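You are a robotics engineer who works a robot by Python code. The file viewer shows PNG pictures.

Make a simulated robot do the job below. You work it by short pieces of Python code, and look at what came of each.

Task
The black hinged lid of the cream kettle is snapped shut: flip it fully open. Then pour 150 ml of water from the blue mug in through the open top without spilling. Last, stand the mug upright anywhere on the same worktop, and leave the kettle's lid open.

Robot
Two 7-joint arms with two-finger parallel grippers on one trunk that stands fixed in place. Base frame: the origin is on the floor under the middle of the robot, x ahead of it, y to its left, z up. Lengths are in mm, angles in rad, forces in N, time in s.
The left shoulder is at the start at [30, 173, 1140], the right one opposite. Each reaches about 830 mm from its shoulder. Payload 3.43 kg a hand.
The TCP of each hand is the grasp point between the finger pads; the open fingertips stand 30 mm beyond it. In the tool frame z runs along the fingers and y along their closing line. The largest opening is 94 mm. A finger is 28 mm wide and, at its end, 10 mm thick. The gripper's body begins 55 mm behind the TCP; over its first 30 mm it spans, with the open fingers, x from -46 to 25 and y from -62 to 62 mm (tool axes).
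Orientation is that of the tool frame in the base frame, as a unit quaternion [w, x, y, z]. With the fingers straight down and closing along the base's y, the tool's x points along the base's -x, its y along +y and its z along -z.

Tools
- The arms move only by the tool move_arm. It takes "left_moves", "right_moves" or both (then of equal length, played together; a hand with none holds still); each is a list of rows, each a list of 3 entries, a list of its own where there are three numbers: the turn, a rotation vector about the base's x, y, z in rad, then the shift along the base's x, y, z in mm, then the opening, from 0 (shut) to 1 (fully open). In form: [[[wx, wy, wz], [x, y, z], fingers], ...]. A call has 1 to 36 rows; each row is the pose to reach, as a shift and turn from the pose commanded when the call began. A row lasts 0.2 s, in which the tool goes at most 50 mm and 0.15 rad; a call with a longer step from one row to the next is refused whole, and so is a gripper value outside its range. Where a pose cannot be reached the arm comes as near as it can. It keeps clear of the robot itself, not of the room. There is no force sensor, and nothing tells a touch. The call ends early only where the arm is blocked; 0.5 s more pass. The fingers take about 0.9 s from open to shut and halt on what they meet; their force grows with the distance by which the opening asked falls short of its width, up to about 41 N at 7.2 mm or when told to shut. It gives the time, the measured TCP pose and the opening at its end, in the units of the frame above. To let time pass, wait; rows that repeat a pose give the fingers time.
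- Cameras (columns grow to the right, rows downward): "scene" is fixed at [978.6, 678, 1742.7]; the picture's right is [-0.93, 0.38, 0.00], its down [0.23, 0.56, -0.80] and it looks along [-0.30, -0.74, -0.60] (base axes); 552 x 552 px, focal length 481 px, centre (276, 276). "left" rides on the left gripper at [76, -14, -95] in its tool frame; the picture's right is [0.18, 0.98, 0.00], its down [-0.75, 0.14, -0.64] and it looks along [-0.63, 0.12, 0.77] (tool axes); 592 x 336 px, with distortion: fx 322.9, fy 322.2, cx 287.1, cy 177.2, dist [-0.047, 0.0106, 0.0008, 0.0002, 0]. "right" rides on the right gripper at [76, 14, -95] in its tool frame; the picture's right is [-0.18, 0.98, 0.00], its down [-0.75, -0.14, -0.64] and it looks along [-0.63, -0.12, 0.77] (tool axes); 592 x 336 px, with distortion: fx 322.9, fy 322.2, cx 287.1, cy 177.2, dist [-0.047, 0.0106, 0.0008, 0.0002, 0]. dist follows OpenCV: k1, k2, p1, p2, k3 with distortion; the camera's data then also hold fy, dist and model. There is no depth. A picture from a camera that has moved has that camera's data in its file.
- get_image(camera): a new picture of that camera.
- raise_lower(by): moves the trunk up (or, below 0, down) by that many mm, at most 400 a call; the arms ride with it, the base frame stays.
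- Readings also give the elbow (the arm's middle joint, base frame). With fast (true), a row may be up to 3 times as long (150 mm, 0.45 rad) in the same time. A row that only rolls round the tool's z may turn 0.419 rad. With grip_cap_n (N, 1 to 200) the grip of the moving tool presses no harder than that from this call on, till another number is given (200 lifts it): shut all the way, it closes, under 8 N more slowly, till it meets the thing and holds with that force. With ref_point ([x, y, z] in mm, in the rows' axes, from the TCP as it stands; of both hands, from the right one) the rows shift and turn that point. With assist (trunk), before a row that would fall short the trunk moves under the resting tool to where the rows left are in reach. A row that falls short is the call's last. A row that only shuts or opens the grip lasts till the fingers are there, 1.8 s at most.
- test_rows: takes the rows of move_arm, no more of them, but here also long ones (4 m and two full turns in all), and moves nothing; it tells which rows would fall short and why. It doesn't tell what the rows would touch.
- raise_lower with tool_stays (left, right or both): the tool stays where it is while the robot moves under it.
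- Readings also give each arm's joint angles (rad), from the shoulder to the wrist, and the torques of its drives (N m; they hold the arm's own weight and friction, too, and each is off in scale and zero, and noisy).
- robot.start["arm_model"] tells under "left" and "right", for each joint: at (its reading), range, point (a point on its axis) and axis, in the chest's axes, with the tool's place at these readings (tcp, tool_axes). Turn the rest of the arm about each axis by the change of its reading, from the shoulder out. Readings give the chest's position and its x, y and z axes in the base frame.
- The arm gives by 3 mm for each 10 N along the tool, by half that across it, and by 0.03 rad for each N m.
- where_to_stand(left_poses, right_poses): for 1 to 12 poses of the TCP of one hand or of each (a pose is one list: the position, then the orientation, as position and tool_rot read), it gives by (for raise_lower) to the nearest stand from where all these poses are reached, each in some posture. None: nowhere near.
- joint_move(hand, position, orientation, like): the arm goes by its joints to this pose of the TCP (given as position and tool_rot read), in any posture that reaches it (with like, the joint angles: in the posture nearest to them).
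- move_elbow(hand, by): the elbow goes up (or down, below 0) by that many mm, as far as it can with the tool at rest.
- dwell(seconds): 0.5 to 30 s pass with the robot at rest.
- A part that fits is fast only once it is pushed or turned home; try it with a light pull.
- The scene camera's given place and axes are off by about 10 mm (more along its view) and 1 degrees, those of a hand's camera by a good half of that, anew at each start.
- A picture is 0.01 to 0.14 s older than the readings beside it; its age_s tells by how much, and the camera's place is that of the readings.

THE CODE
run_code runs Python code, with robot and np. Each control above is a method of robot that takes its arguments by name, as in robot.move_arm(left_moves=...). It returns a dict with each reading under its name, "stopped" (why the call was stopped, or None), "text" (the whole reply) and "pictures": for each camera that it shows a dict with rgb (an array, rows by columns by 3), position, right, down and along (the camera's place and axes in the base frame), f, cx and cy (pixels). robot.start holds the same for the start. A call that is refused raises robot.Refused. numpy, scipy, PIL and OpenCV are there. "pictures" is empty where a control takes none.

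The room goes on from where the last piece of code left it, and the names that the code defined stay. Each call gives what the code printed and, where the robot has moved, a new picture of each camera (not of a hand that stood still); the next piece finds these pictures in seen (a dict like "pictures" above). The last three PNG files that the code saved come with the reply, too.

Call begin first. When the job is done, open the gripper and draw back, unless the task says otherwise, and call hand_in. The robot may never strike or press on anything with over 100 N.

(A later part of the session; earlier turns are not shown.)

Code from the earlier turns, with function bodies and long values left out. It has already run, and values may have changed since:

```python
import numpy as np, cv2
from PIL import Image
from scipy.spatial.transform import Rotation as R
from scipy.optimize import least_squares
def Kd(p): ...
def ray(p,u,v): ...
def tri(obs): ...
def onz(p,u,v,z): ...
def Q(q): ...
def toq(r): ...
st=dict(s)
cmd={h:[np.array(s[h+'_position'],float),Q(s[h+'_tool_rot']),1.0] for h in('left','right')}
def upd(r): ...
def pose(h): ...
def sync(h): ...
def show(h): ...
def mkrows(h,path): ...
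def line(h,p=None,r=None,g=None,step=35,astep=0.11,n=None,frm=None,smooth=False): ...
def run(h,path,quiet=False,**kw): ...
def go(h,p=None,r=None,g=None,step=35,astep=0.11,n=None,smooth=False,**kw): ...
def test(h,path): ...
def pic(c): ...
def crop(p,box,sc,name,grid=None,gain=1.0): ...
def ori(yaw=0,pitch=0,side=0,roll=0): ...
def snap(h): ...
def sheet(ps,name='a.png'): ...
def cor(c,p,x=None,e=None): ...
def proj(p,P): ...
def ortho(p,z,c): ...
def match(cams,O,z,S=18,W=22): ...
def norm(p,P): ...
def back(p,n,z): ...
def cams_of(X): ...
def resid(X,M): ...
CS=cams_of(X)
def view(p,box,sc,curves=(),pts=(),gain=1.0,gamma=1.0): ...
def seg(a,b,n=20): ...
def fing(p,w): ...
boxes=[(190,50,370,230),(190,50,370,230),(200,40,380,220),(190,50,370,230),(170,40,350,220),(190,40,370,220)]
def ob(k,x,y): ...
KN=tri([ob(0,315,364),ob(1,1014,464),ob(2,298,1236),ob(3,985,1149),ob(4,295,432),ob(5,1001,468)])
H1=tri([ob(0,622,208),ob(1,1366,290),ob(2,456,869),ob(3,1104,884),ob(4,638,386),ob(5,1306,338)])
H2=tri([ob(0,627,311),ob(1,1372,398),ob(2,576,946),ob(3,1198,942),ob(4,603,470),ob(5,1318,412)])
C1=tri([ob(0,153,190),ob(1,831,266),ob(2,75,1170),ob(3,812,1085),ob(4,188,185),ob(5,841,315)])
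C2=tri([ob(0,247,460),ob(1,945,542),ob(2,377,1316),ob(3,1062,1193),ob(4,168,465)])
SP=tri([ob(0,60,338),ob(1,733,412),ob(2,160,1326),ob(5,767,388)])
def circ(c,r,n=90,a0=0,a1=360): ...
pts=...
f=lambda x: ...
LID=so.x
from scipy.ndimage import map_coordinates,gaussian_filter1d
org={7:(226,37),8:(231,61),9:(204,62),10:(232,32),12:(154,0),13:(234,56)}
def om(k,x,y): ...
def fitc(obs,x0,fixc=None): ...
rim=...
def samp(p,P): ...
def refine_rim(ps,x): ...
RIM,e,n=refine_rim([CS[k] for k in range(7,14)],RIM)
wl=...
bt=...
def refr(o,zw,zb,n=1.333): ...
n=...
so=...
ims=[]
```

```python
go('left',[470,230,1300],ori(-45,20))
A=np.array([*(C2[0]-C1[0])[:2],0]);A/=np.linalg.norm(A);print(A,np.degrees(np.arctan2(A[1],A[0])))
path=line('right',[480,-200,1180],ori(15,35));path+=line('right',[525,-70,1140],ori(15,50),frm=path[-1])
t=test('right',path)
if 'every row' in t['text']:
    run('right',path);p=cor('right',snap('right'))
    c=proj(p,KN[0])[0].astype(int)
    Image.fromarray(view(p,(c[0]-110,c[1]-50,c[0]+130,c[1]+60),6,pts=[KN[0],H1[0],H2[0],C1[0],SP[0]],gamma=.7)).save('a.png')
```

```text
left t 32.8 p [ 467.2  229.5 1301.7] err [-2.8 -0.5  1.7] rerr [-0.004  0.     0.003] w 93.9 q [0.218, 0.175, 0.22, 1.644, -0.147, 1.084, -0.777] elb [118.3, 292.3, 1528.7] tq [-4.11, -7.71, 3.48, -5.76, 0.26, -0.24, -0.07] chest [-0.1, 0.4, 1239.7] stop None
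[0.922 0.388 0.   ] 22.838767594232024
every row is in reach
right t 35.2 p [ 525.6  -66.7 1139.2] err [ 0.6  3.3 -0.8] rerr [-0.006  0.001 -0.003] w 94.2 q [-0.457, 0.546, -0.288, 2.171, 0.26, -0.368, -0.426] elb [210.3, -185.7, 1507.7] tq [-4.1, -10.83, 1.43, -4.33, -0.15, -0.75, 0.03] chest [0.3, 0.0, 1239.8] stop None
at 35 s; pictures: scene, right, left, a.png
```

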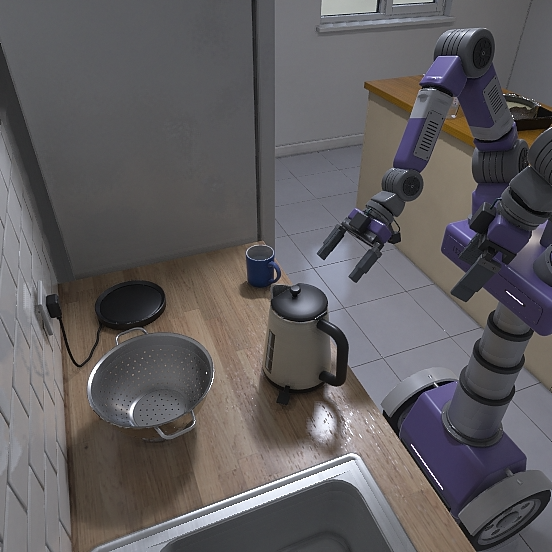

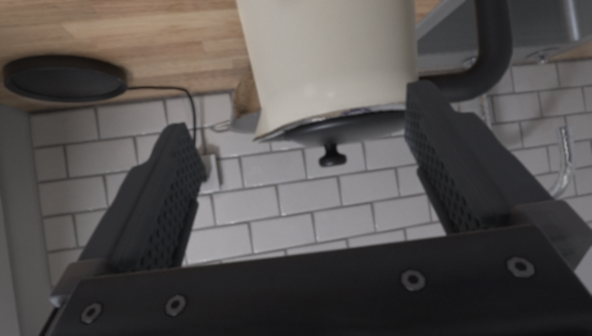

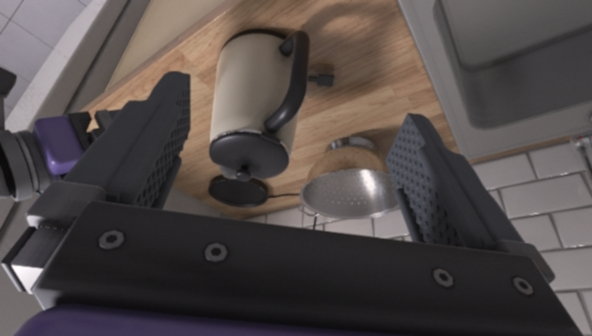

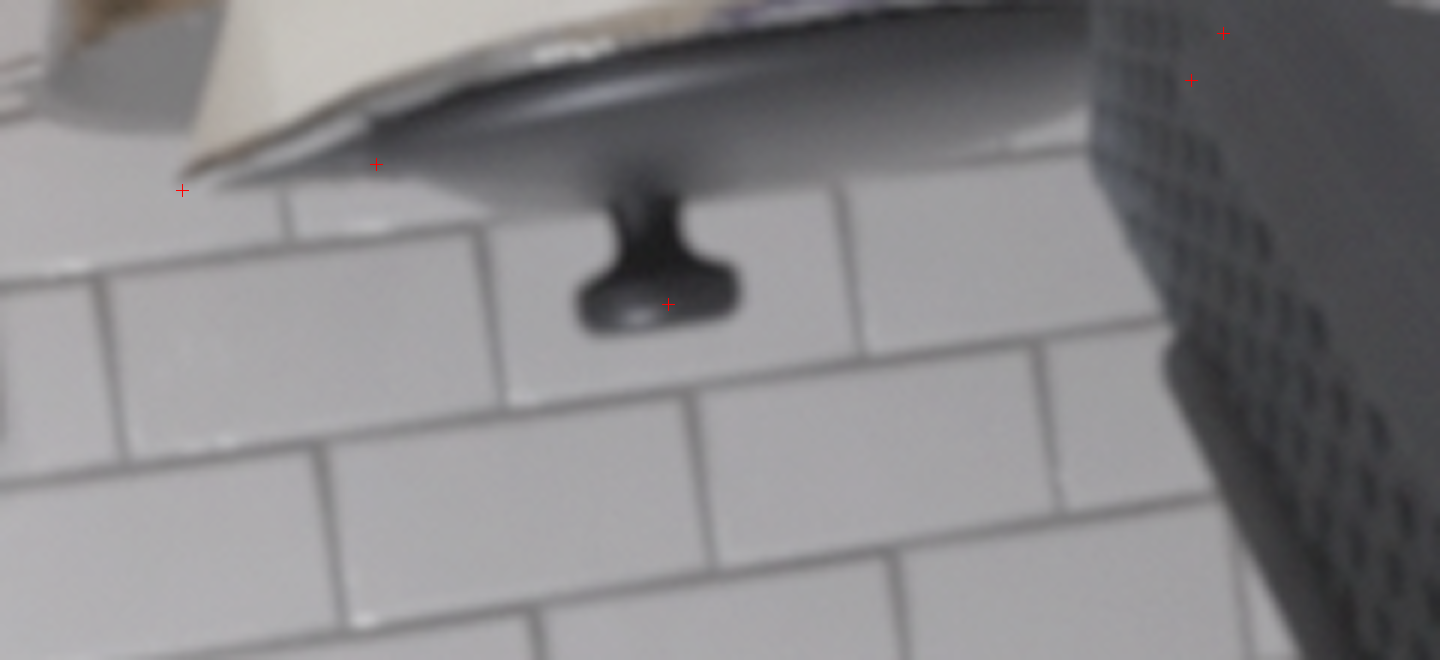

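```python
U=np.array([A[1],-A[0],0]);Z=np.array([0,0,1.])
YAW=np.degrees(np.arctan2(A[1],A[0]))
knob=np.array([667.7,-11.8,1131.2]);hinge=np.array([639.6,57.2,1108.5])
RK=ori(YAW,70,0,180)
pk=knob-RK.apply([-4,0,16]);print(pk)
pre=pk-RK.apply([0,0,70])
path=line('right',[520,-75,1170],ori(YAW,70,0,0))
for ro in (90,180): path+=line('right',None,ori(YAW,70,0,ro),frm=path[-1],astep=.3)
path+=line('right',pre,RK,0.55,frm=path[-1])
t=test('right',path)
if 'every row' in t['text']:
    run('right',path);p=cor('right',snap('right'))
    Image.fromarray(view(p,(100,0,500,260),3.5,[circ(knob,11.4,30),circ(LID[:3],LID[3]),seg(hinge-14*A,hinge+14*A)],gamma=.7)).save('a.png')
```

```text
[ 655.104  -17.105 1140.431]
every row is in reach
right t 39.5 p [ 591.8  -42.1 1162.4] err [-2.683  0.536 -1.973] rerr [-0.004 -0.002 -0.003] w 51.2 q [0.475, 0.86, 0.771, 2.026, 0.18, -0.686, 2.072] elb [273.9, -329.5, 1389.2] tq [-4.94, -13.26, 6.25, -2.66, -0.66, -0.65, 0.03] chest [-0.4, 0.7, 1238.9] stop None
at 40 s; pictures: scene, right, a.png
```

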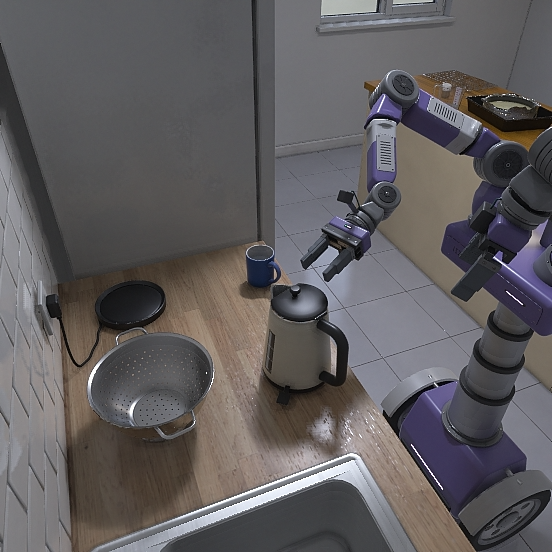

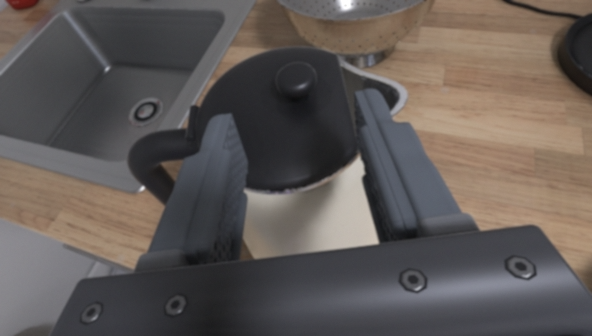

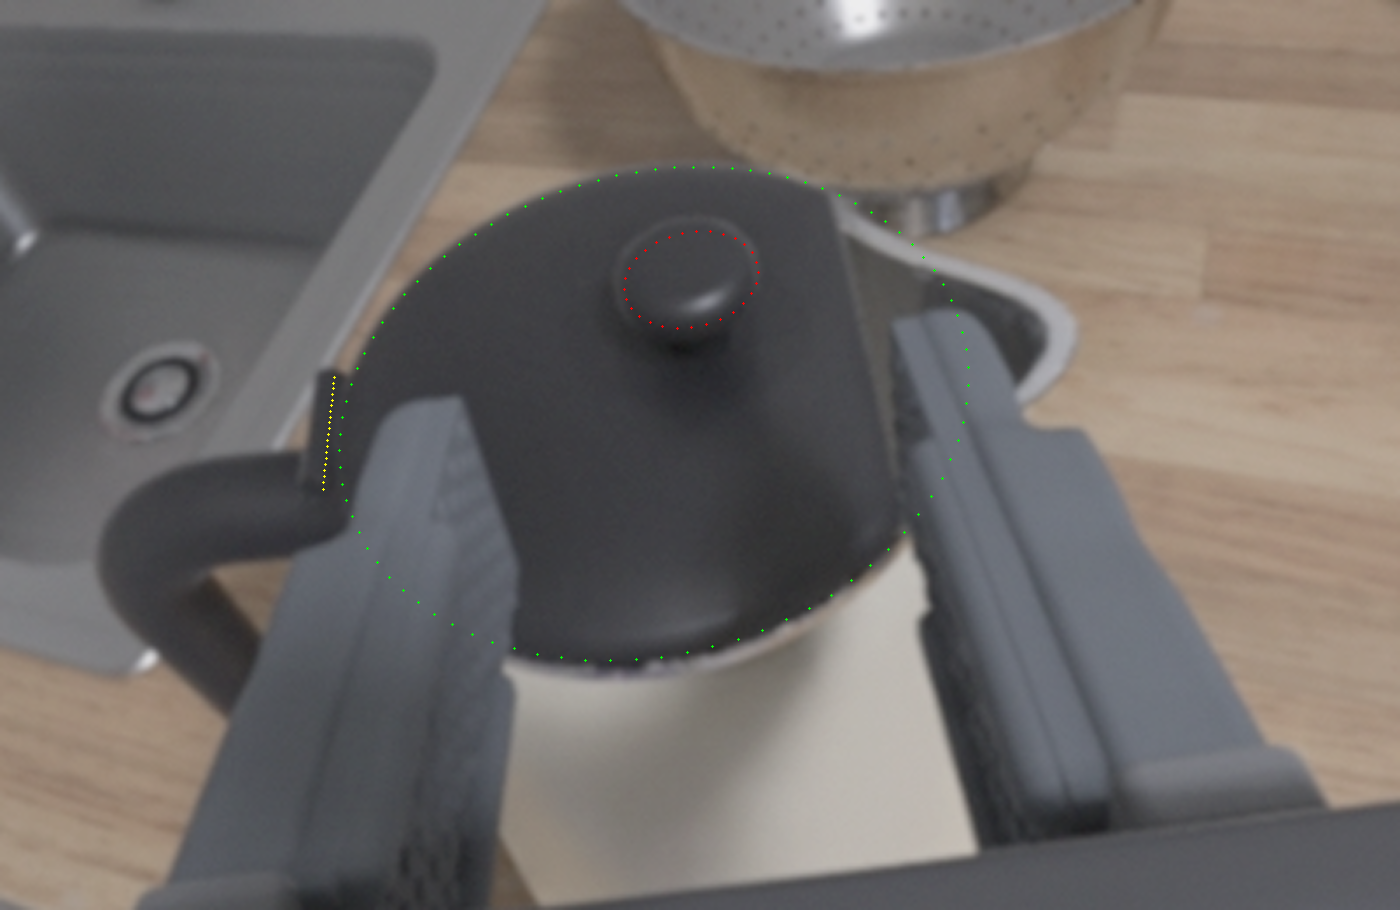

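```python
knob=knob+[-0.2,0.9,0]
pk=knob-RK.apply([-4,0,16])
def settle(h,p,r=None,it=2,tol=0.8):
    p=np.array(p,float)
    for i in range(it):
        e=p-pose(h)[0]
        if np.linalg.norm(e)<tol: break
        go(h,cmd[h][0]+np.clip(e,-5,5),n=2,quiet=True)
    show(h)
go('right',pk+[0,0,2],RK,0.45,step=15,smooth=True)
settle('right',pk)
p=cor('right',snap('right'))
Image.fromarray(view(p,(100,0,500,260),3.5,[circ(knob,11.4,30)]+fing(p,st['right_grip_width']),gamma=.7)).save('a.png')
```

```text
right t 41.4 p [ 654.2  -16.8 1142.1] err [-0.704 -0.595 -0.331] rerr [-0.003 -0.002 -0.001] w 41.9 q [0.351, 1.019, 0.709, 1.738, 0.204, -0.588, 2.004] elb [307.9, -297.8, 1347.8] tq [-6.31, -14.45, 6.16, -3.12, -0.47, -0.5, -0.04] chest [-0.1, 0.9, 1238.9] stop None
right t 43.1 p [ 655.1  -15.  1140.1] err [ 1.087  0.614 -0.893] rerr [-0.004 -0.002 -0.003] w 41.9 q [0.351, 1.023, 0.709, 1.737, 0.204, -0.59, 2.002] elb [309.4, -297.8, 1348.0] tq [-5.78, -15.21, 6.69, -2.86, -0.62, -0.6, 0.02] chest [0.0, 1.0, 1238.9] stop None
at 43 s; pictures: scene, right, a.png
```

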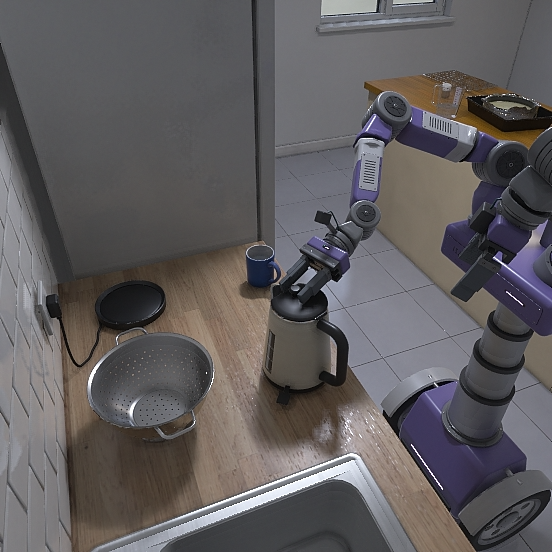

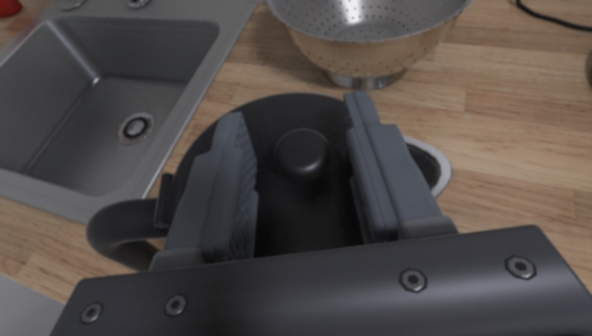

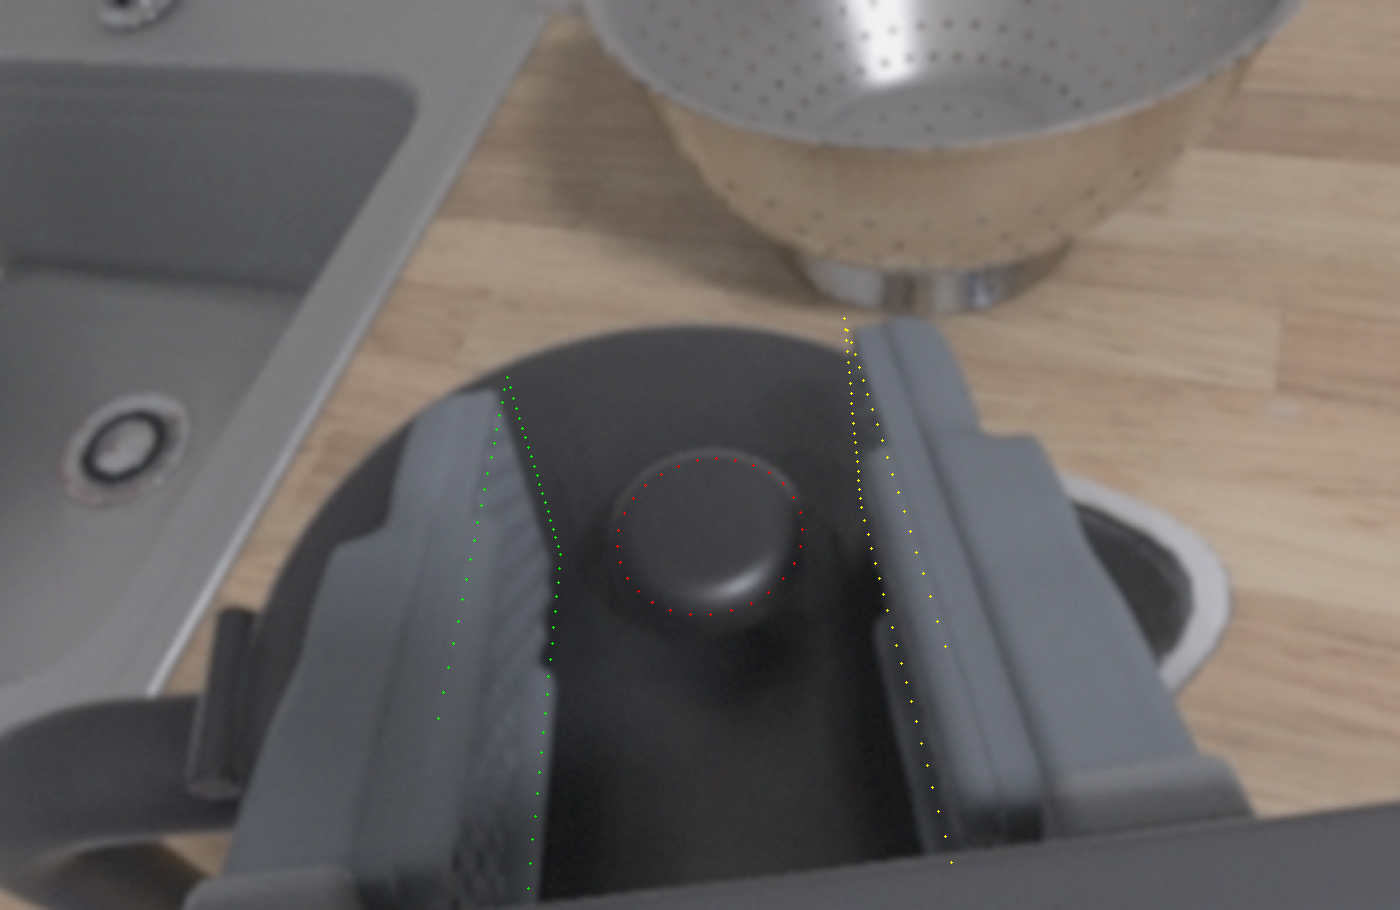

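```python
S_before=pic('scene')
go('right',g=0,n=1,grip_cap_n=30)
upd(robot.dwell(seconds=0.5));show('right')
g0p,g0r=cmd['right'][0].copy(),cmd['right'][1]
def lidpose(a):
    r=R.from_rotvec(-A*np.radians(a));return (hinge+r.apply(g0p-hinge),r*g0r,0.0)
test('right',[lidpose(a) for a in np.arange(5,121,5)])
run('right',[lidpose(a) for a in np.arange(1.5,12.1,1.5)])
def scmp():
    s2=pic('scene')
    Image.fromarray(np.hstack([view(q,(240,230,370,420),5,gamma=.7) for q in(S_before,s2)])).save('a.png')
scmp()
```

```text
right t 44.6 p [ 654.8  -15.5 1140. ] err [ 0.787  0.114 -0.993] rerr [-0.002 -0.003 -0.002] w 22.6 q [0.354, 1.023, 0.71, 1.733, 0.199, -0.583, 2.002] elb [307.4, -295.8, 1350.5] tq [-6.54, -14.46, 6.47, -3.21, -0.55, -0.45, -0.02] chest [0.0, 0.8, 1238.9] stop None
right t 45.1 p [ 654.8  -15.5 1140. ] err [ 0.787  0.114 -0.993] rerr [-0.002 -0.003 -0.002] w 22.6 q [0.354, 1.023, 0.71, 1.733, 0.199, -0.581, 2.002] elb [307.4, -295.8, 1350.5] tq [-6.17, -14.65, 6.62, -3.01, -0.57, -0.45, -0.03] chest [0.0, 0.9, 1238.9] stop None
every row is in reach
right t 47.1 p [ 651.7   -8.7 1155.9] err [ 0.925 -0.776  0.502] rerr [ 0.002  0.001 -0.003] w 22.6 q [0.229, 0.955, 0.6, 1.759, 0.265, -0.667, 1.892] elb [305.9, -271.4, 1377.9] tq [-6.24, -14.68, 5.45, -2.77, -0.51, -0.54, -0.01] chest [-0.6, 0.3, 1239.9] stop None
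at 47 s; pictures: scene, right, a.png
```

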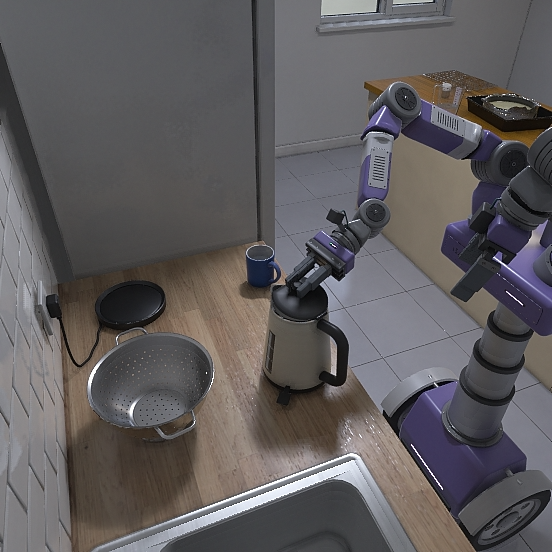

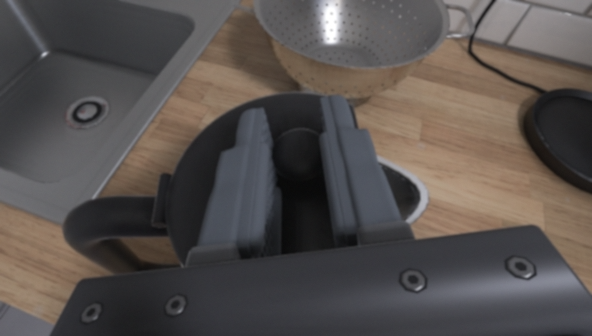

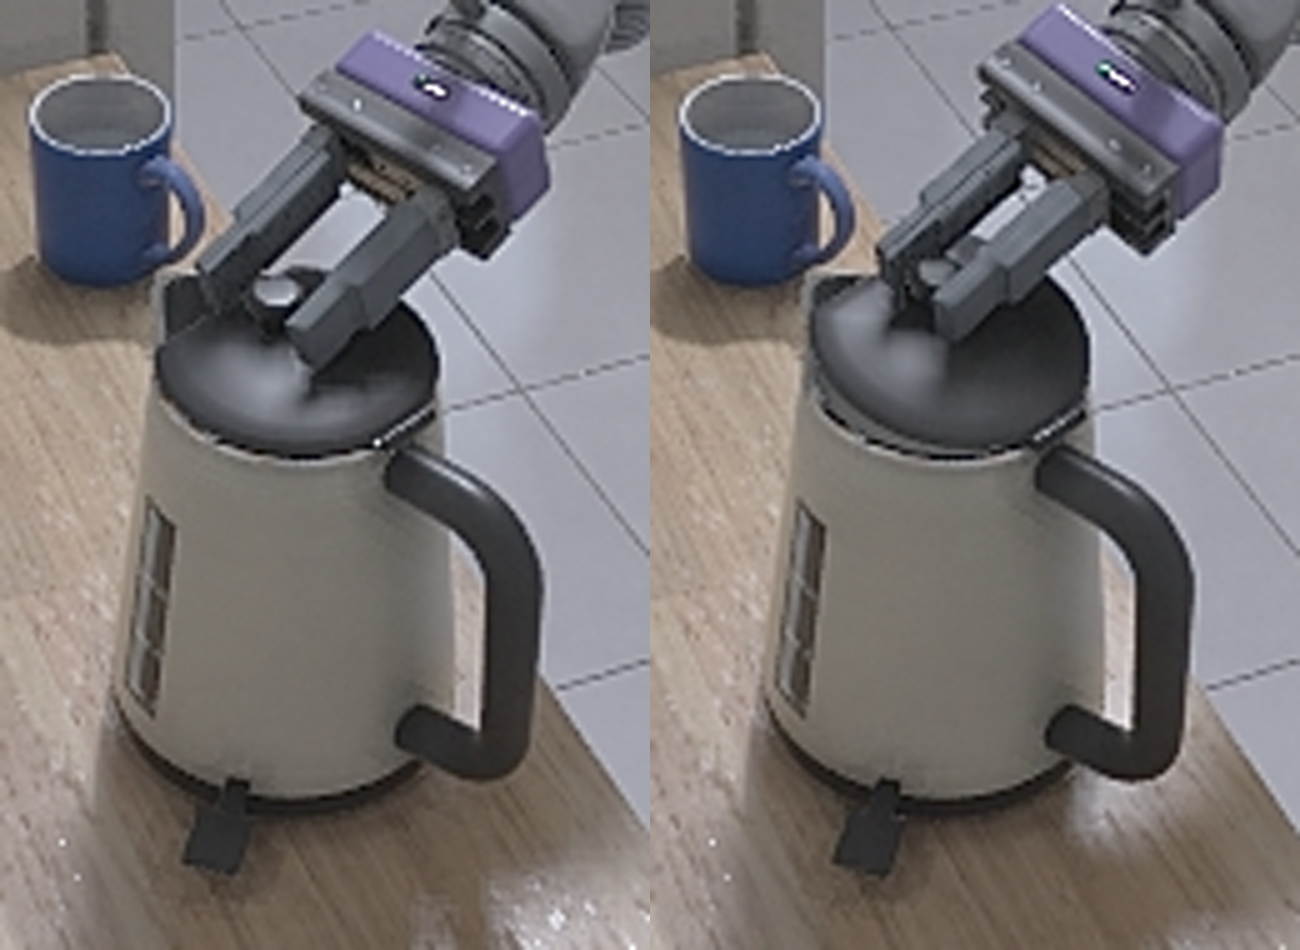

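```python
run('right',[lidpose(a) for a in np.arange(14,45.1,3.1)],grip_cap_n=10)
Sa=pic('scene')
run('right',[lidpose(a) for a in np.linspace(48,80,11)])
def scmp(*others):
    s2=pic('scene')
    Image.fromarray(np.hstack([view(q,(250,230,380,420),4,gamma=.7) for q in(S_before,*others,s2)])).save('a.png');return s2
Sb=scmp(Sa);L=pic('left');crop(L,(130,0,450,230),4,'b.png',gain=1.4);
```

```text
right t 49.8 p [ 637.9   23.9 1183.8] err [ 1.069 -1.285  0.917] rerr [-0.004 -0.003  0.001] w 23.3 q [-0.075, 0.911, 0.38, 1.785, 0.408, -0.93, 1.48] elb [303.0, -199.7, 1413.4] tq [-6.66, -13.9, 4.77, -3.2, -0.72, -0.13, 0.01] chest [-0.9, -0.2, 1239.9] stop None
right t 52.3 p [ 619.6   69.4 1187.5] err [1.325 0.157 1.762] rerr [-0.002 -0.002  0.005] w 23.3 q [-0.337, 1.012, 0.195, 1.756, 0.44, -1.218, 1.072] elb [300.8, -124.0, 1408.4] tq [-4.89, -13.01, 2.4, -2.28, -0.07, -0.45, 0.11] chest [-0.9, 0.5, 1239.9] stop None
at 52 s; pictures: scene, right, a.png, b.png
```

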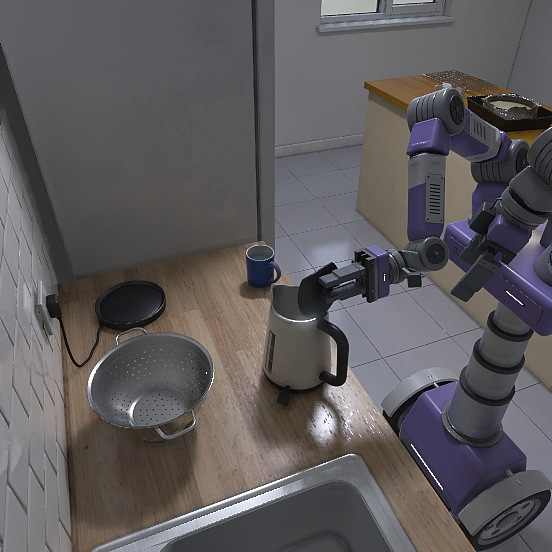

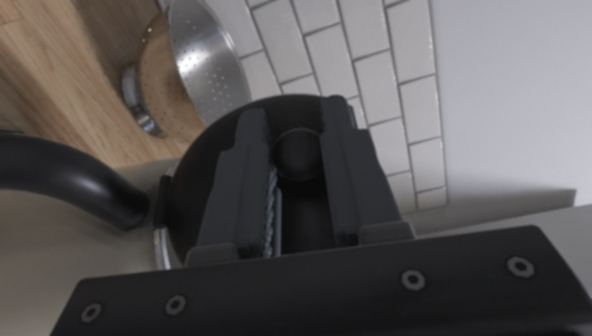

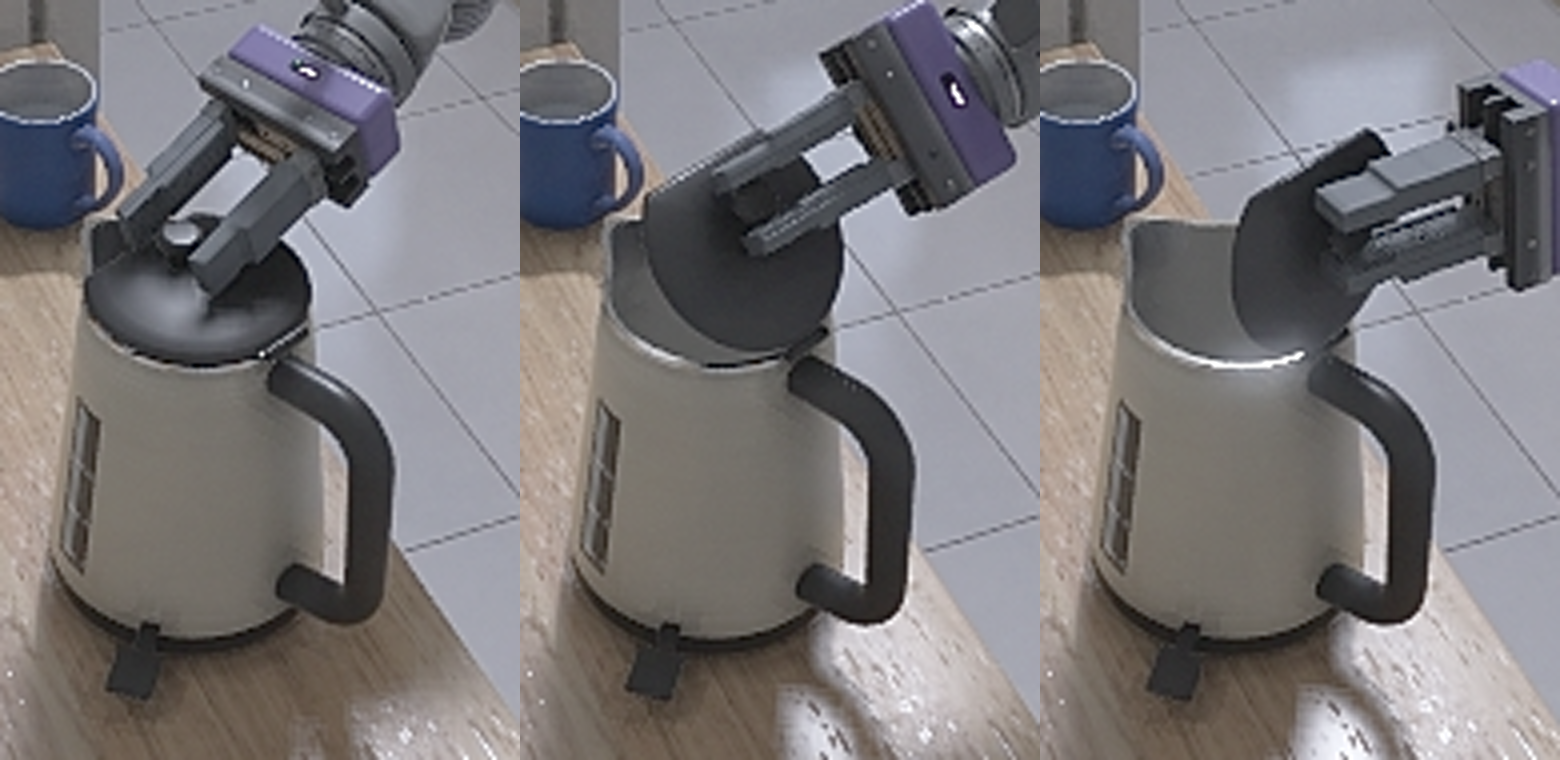

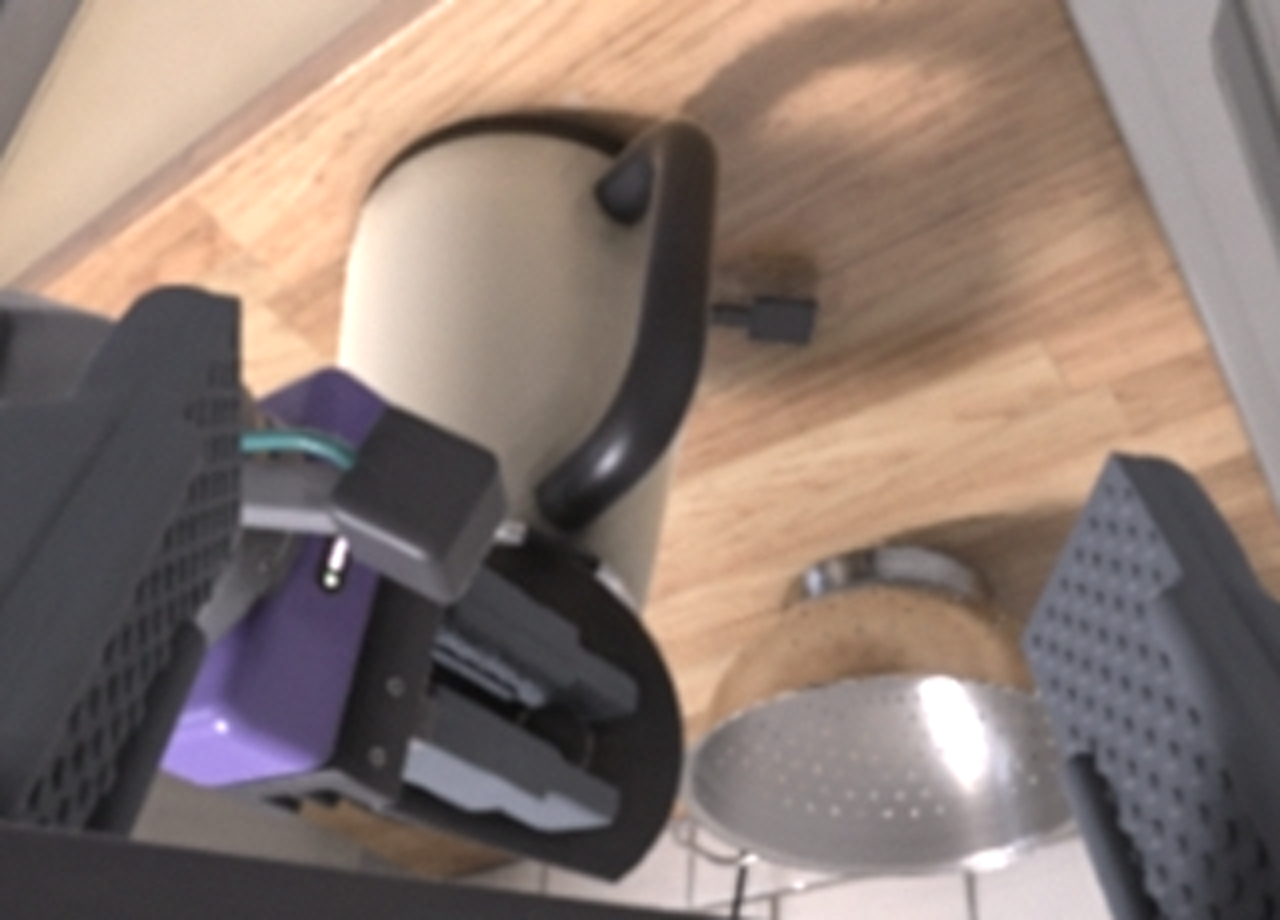

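```python
def shift(a,b,box,S=6):
    x0,y0,x1,y1=box
    ga=cv2.GaussianBlur(a['rgb'].astype(np.float32).mean(2),(0,0),.7);gb=cv2.GaussianBlur(b['rgb'].astype(np.float32).mean(2),(0,0),.7)
    C=cv2.matchTemplate(gb[y0-S:y1+S,x0-S:x1+S],ga[y0:y1,x0:x1],cv2.TM_CCOEFF_NORMED)
    y,x=np.unravel_index(C.argmax(),C.shape)
    if min(y,x)<1 or max(y,x)>2*S-1: return np.array([x-S,y-S],float)
    dy=(C[y+1,x]-C[y-1,x])/(2*(2*C[y,x]-C[y-1,x]-C[y+1,x]));dx=(C[y,x+1]-C[y,x-1])/(2*(2*C[y,x]-C[y,x-1]-C[y,x+1]))
    return np.array([x+dx-S,y+dy-S])
Rb=pic('right');ang=80
while ang<100:
    run('right',[lidpose(ang+1.25),lidpose(ang+2.5)],quiet=True);ang+=2.5
    s2=pic('scene');r2=pic('right')
    d1=shift(Sb,s2,(268,300,295,325));d2=shift(Sb,s2,(264,330,280,375));d3=shift(Rb,r2,(278,122,318,160),10)
    print(ang,d1,d2,d3,pose('right')[0]-cmd['right'][0],st['right_grip_width'])
    if np.linalg.norm(d1)>0.6 or np.linalg.norm(d3)>4: break
scmp(Sb);
```

```text
82.5 [ 0.305 -0.071] [0.366 0.319] [-0.067 -0.281] [ 0.325 -0.031  1.681] 23.3
85.0 [0.839 0.07 ] [0.834 0.232] [-0.037 -0.021] [-0.691 -0.779  3.145] 23.4
at 54 s; pictures: scene, right, a.png
```

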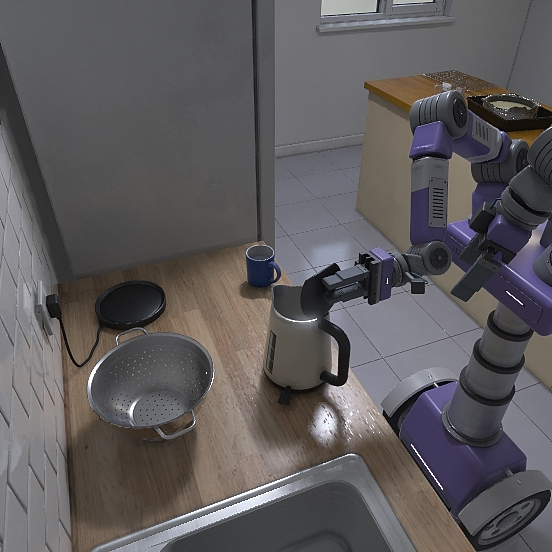

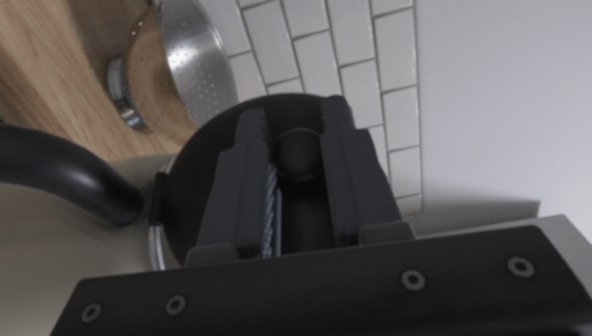

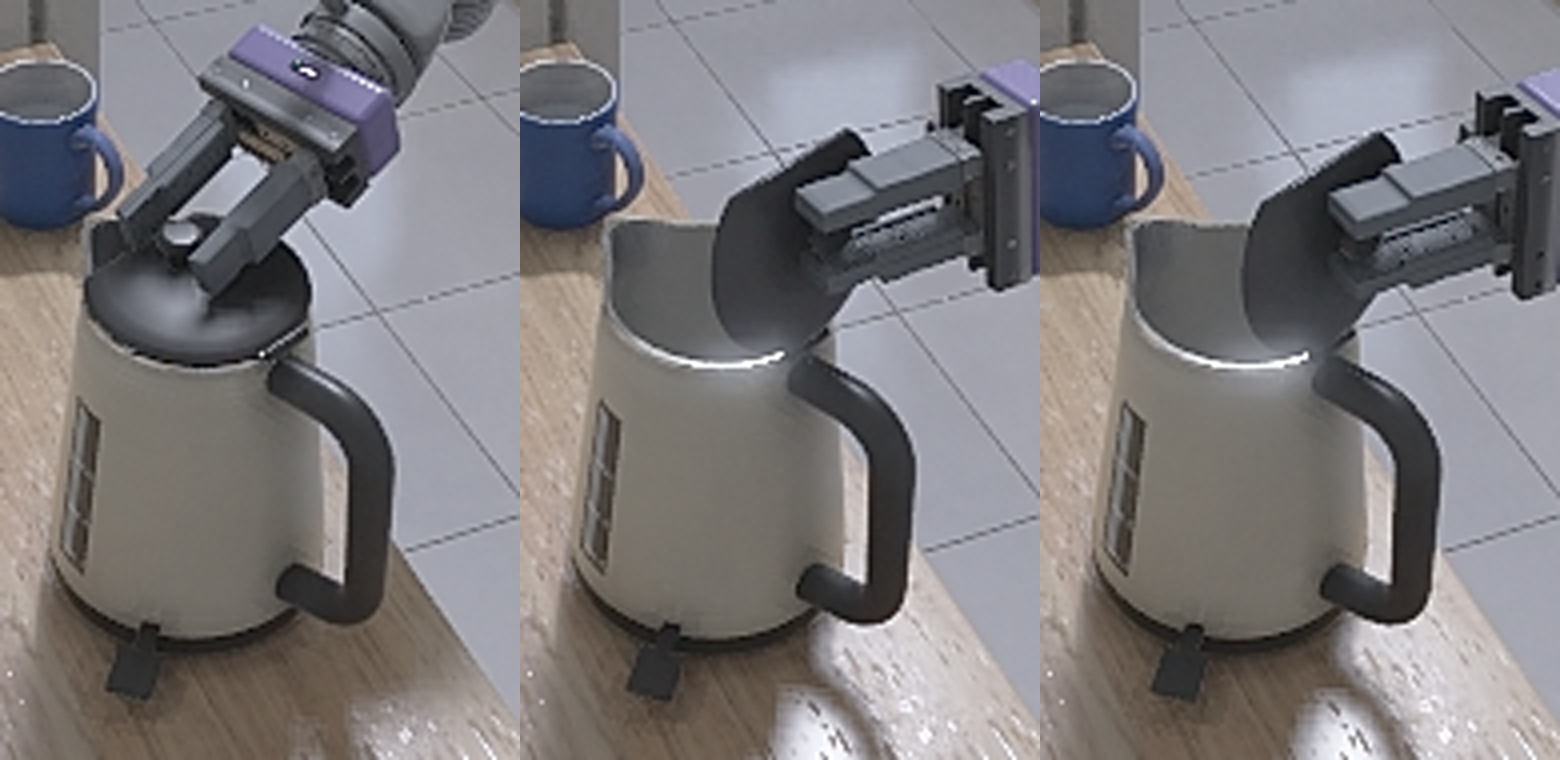

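```python
off=np.array([0,0,-2.5])
def lp(a):
    p,r,g=lidpose(a);return (p+off,r,g)
run('right',[lp(85),lp(85)])
sp_,rp_=pic('scene'),pic('right');print(shift(Sb,sp_,(268,300,295,325)))
while ang<100:
    run('right',[lp(ang+1.25),lp(ang+2.5)],quiet=True);ang+=2.5
    s2=pic('scene');r2=pic('right')
    d1=shift(sp_,s2,(268,300,295,325));d2=shift(sp_,s2,(275,380,300,408));d3=shift(Rb,r2,(278,122,318,160),10);d4=shift(rp_,r2,(20,110,130,220),12)
    print(ang,d1,d2,d3,d4,pose('right')[0]-lidpose(ang)[0],st['right_grip_width'])
    sp_,rp_=s2,r2
    if np.linalg.norm(d1)>0.7 or np.linalg.norm(d3)>4: break
scmp(Sb);
```

```text
right t 54.5 p [ 615.6   74.4 1185.7] err [-0.091 -0.979  4.445] rerr [ 0.002 -0.007  0.003] w 23.4 q [-0.365, 1.033, 0.168, 1.752, 0.435, -1.258, 1.019] elb [300.0, -114.4, 1403.6] tq [-5.05, -9.01, 2.29, -0.41, 0.19, 0.58, -0.02] chest [-0.4, 0.9, 1240.6] stop None
[0.65  0.136]
87.5 [0.526 0.123] [ 0.18  -0.121] [-0.198  0.44 ] [-4.802 -3.057] [-1.227 -0.581  3.752] 23.4
90.0 [0.689 0.13 ] [ 0.141 -0.122] [-0.238  1.2  ] [-6.878 -4.974] [-0.384 -1.432  4.3  ] 23.3
at 56 s; pictures: scene, right, a.png
```

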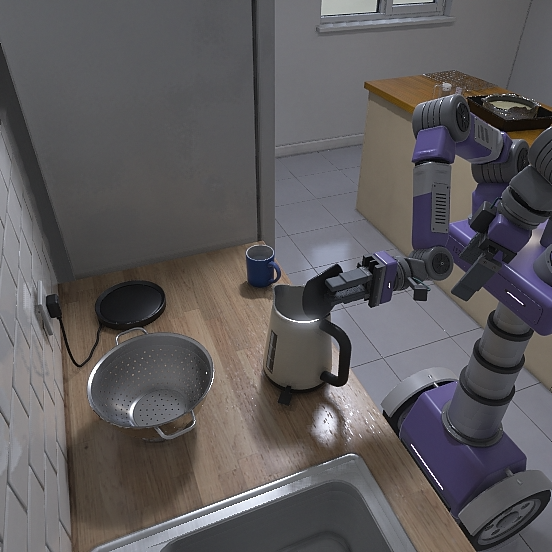

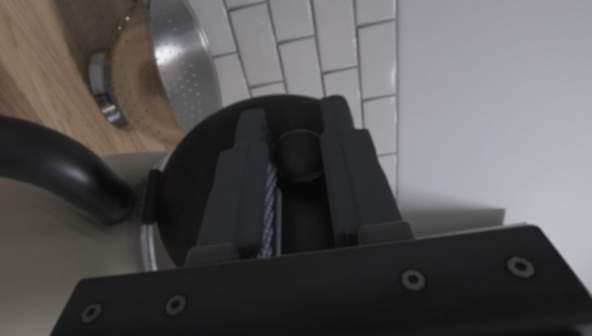

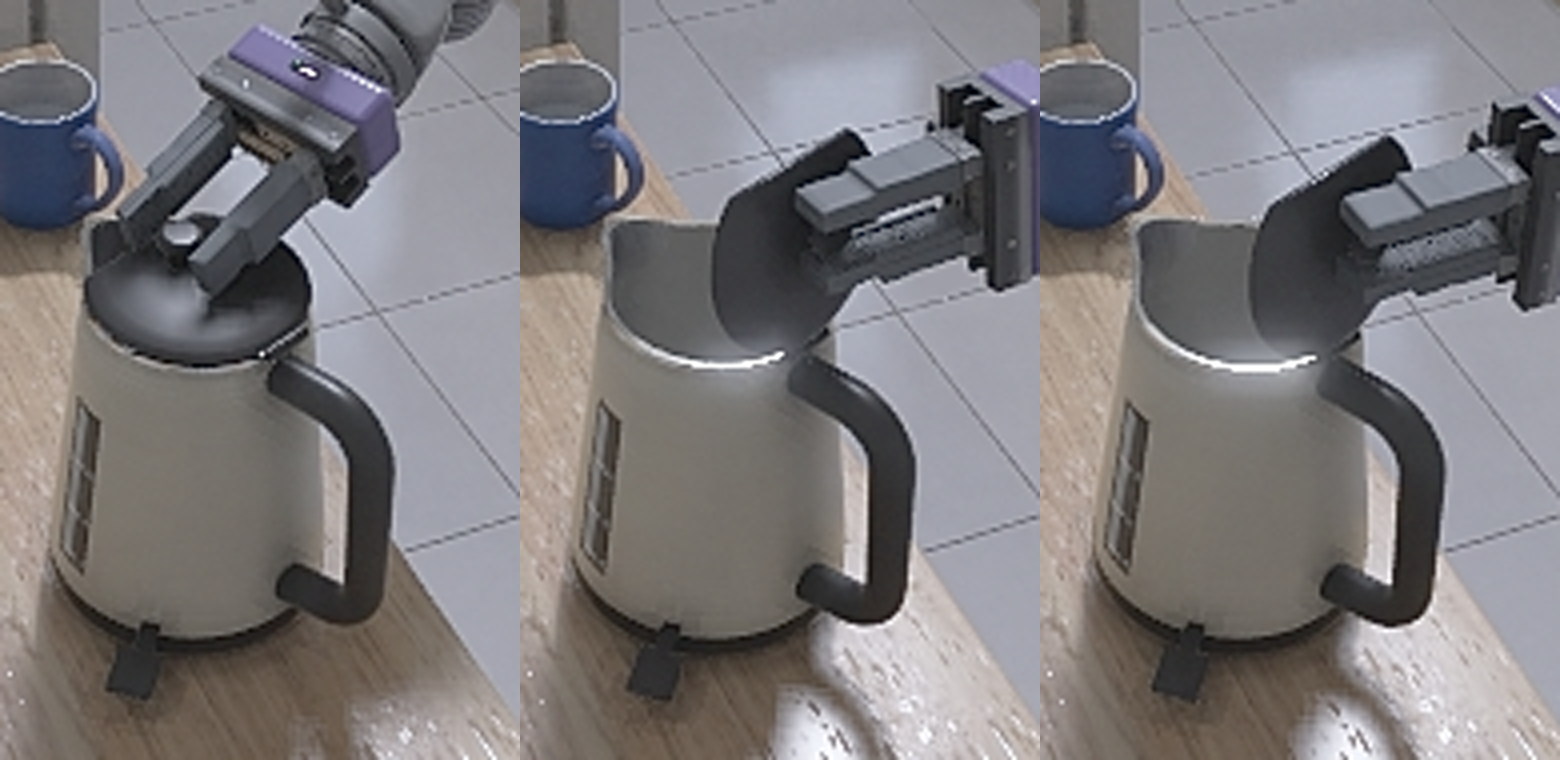

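```python
off=np.array([0,0,2.0])
run('right',[lp(89),lp(88),lp(87),lp(86)])
s1=pic('scene');print(shift(Sb,s1,(268,300,295,325)))
go('right',g=0.36,n=1)
upd(robot.dwell(seconds=1))
s2=scmp(s1);print(shift(Sb,s2,(268,300,295,325)),shift(S_before,s2,(275,380,300,408)));show('right')
```

```text
right t 57.1 p [ 615.2   73.6 1185.3] err [ 0.017 -2.985  0.011] rerr [-0.008 -0.005 -0.005] w 23.3 q [-0.372, 1.037, 0.162, 1.749, 0.438, -1.264, 1.0] elb [302.4, -112.0, 1405.5] tq [-6.74, -12.76, 3.78, -2.95, -0.74, 0.02, 0.16] chest [0.7, -0.1, 1240.6] stop None
[ 0.429 -0.08 ]
right t 58.2 p [ 616.    76.7 1184.3] err [ 0.817  0.115 -0.989] rerr [-0.004  0.001 -0.002] w 34.1 q [-0.374, 1.038, 0.166, 1.745, 0.447, -1.257, 0.998] elb [302.4, -112.0, 1405.5] tq [-5.48, -15.78, 2.72, -4.62, -0.64, -0.96, 0.0] chest [0.3, -0.8, 1239.5] stop None
[ 0.461 -0.085] [0.886 0.223]
right t 59.2 p [ 616.    76.5 1184.4] err [ 0.817 -0.085 -0.889] rerr [-0.004  0.001 -0.002] w 34.1 q [-0.374, 1.038, 0.166, 1.745, 0.447, -1.257, 0.998] elb [302.4, -112.0, 1405.5] tq [-5.53, -15.27, 2.76, -4.54, -0.6, -1.0, -0.01] chest [0.2, -0.9, 1239.5] stop None
at 59 s; pictures: scene, right, a.png
```

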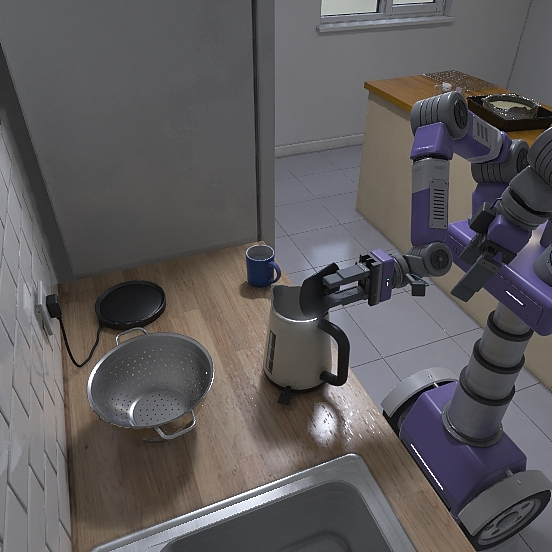

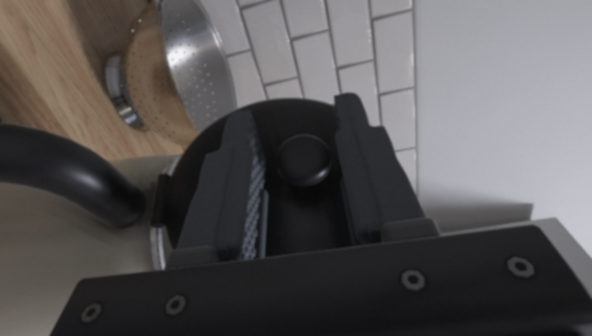

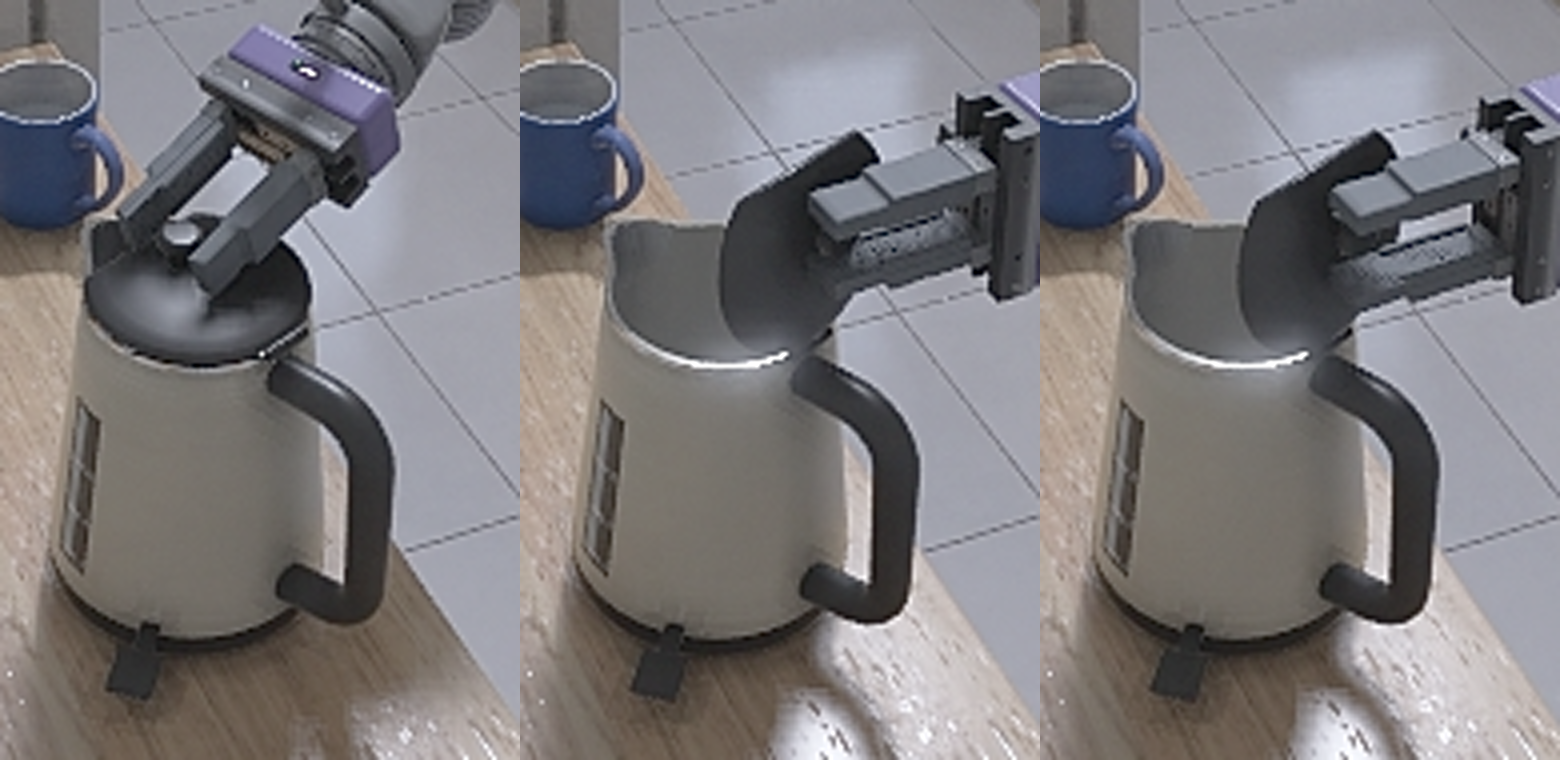

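```python
p,r,_=cmd['right']
go('right',p+r.apply([5,0,-25]),g=0.45,step=8)
p,r,_=cmd['right']
go('right',p+r.apply([0,0,-70]),g=0.8,step=20)
path=line('right',[540,-30,1180],ori(YAW,80,0,180),1.0,astep=.13)
test('right',path);run('right',path)
pr1=cor('right',snap('right'));pl1=cor('left',snap('left'));ps1=cor('scene',pic('scene'))
def lidmodel(a,dh=np.zeros(3)):
    r=R.from_rotvec(-A*np.radians(a));c=circ([663,0.5,1109],59.4,80);c=c[(c-[663,0.5,0])@U<41]
    return [hinge+dh+r.apply(C-hinge) for C in(c,circ(knob,11.4,20))]
mod=lidmodel(82)+[circ([663,0.5,1105],60,60)]
Image.fromarray(view(pr1,(100,0,500,260),3.5,mod,gamma=.7)).save('a.png')
Image.fromarray(np.hstack([view(pl1,(180,70,340,240),5,mod,gamma=.6),view(ps1,(255,240,365,410),5,mod,gamma=.7)])).save('b.png')
```

```text
right t 60.3 p [ 589.8   79.4 1186.6] err [-0.178 -0.911  0.386] rerr [-0.004  0.001 -0.002] w 42.4 q [-0.407, 1.009, 0.162, 1.836, 0.473, -1.319, 1.023] elb [294.4, -108.0, 1418.1] tq [-5.48, -14.91, 2.8, -4.39, -0.54, -1.06, 0.04] chest [0.1, -0.8, 1239.2] stop None
right t 61.6 p [ 518.9   74.6 1187.4] err [-1.187 -2.191 -0.484] rerr [-0.004  0.003 -0.   ] w 75.4 q [-0.45, 0.941, 0.204, 2.091, 0.534, -1.51, 1.08] elb [280.9, -107.0, 1435.9] tq [-5.13, -13.65, 2.9, -3.35, -0.5, -1.1, -0.03] chest [0.3, -0.9, 1239.2] stop None
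every row is in reach
right t 64.3 p [ 540.3  -29.1 1180.6] err [0.3 0.9 0.6] rerr [0.006 0.002 0.001] w 94.0 q [0.353, 0.754, 0.597, 2.253, -0.087, -0.99, 2.417] elb [262.6, -307.1, 1421.9] tq [-4.59, -11.6, 4.64, -2.39, -0.66, -0.98, 0.01] chest [0.2, -1.2, 1239.5] stop None
at 64 s; pictures: scene, right, a.png, b.png
```

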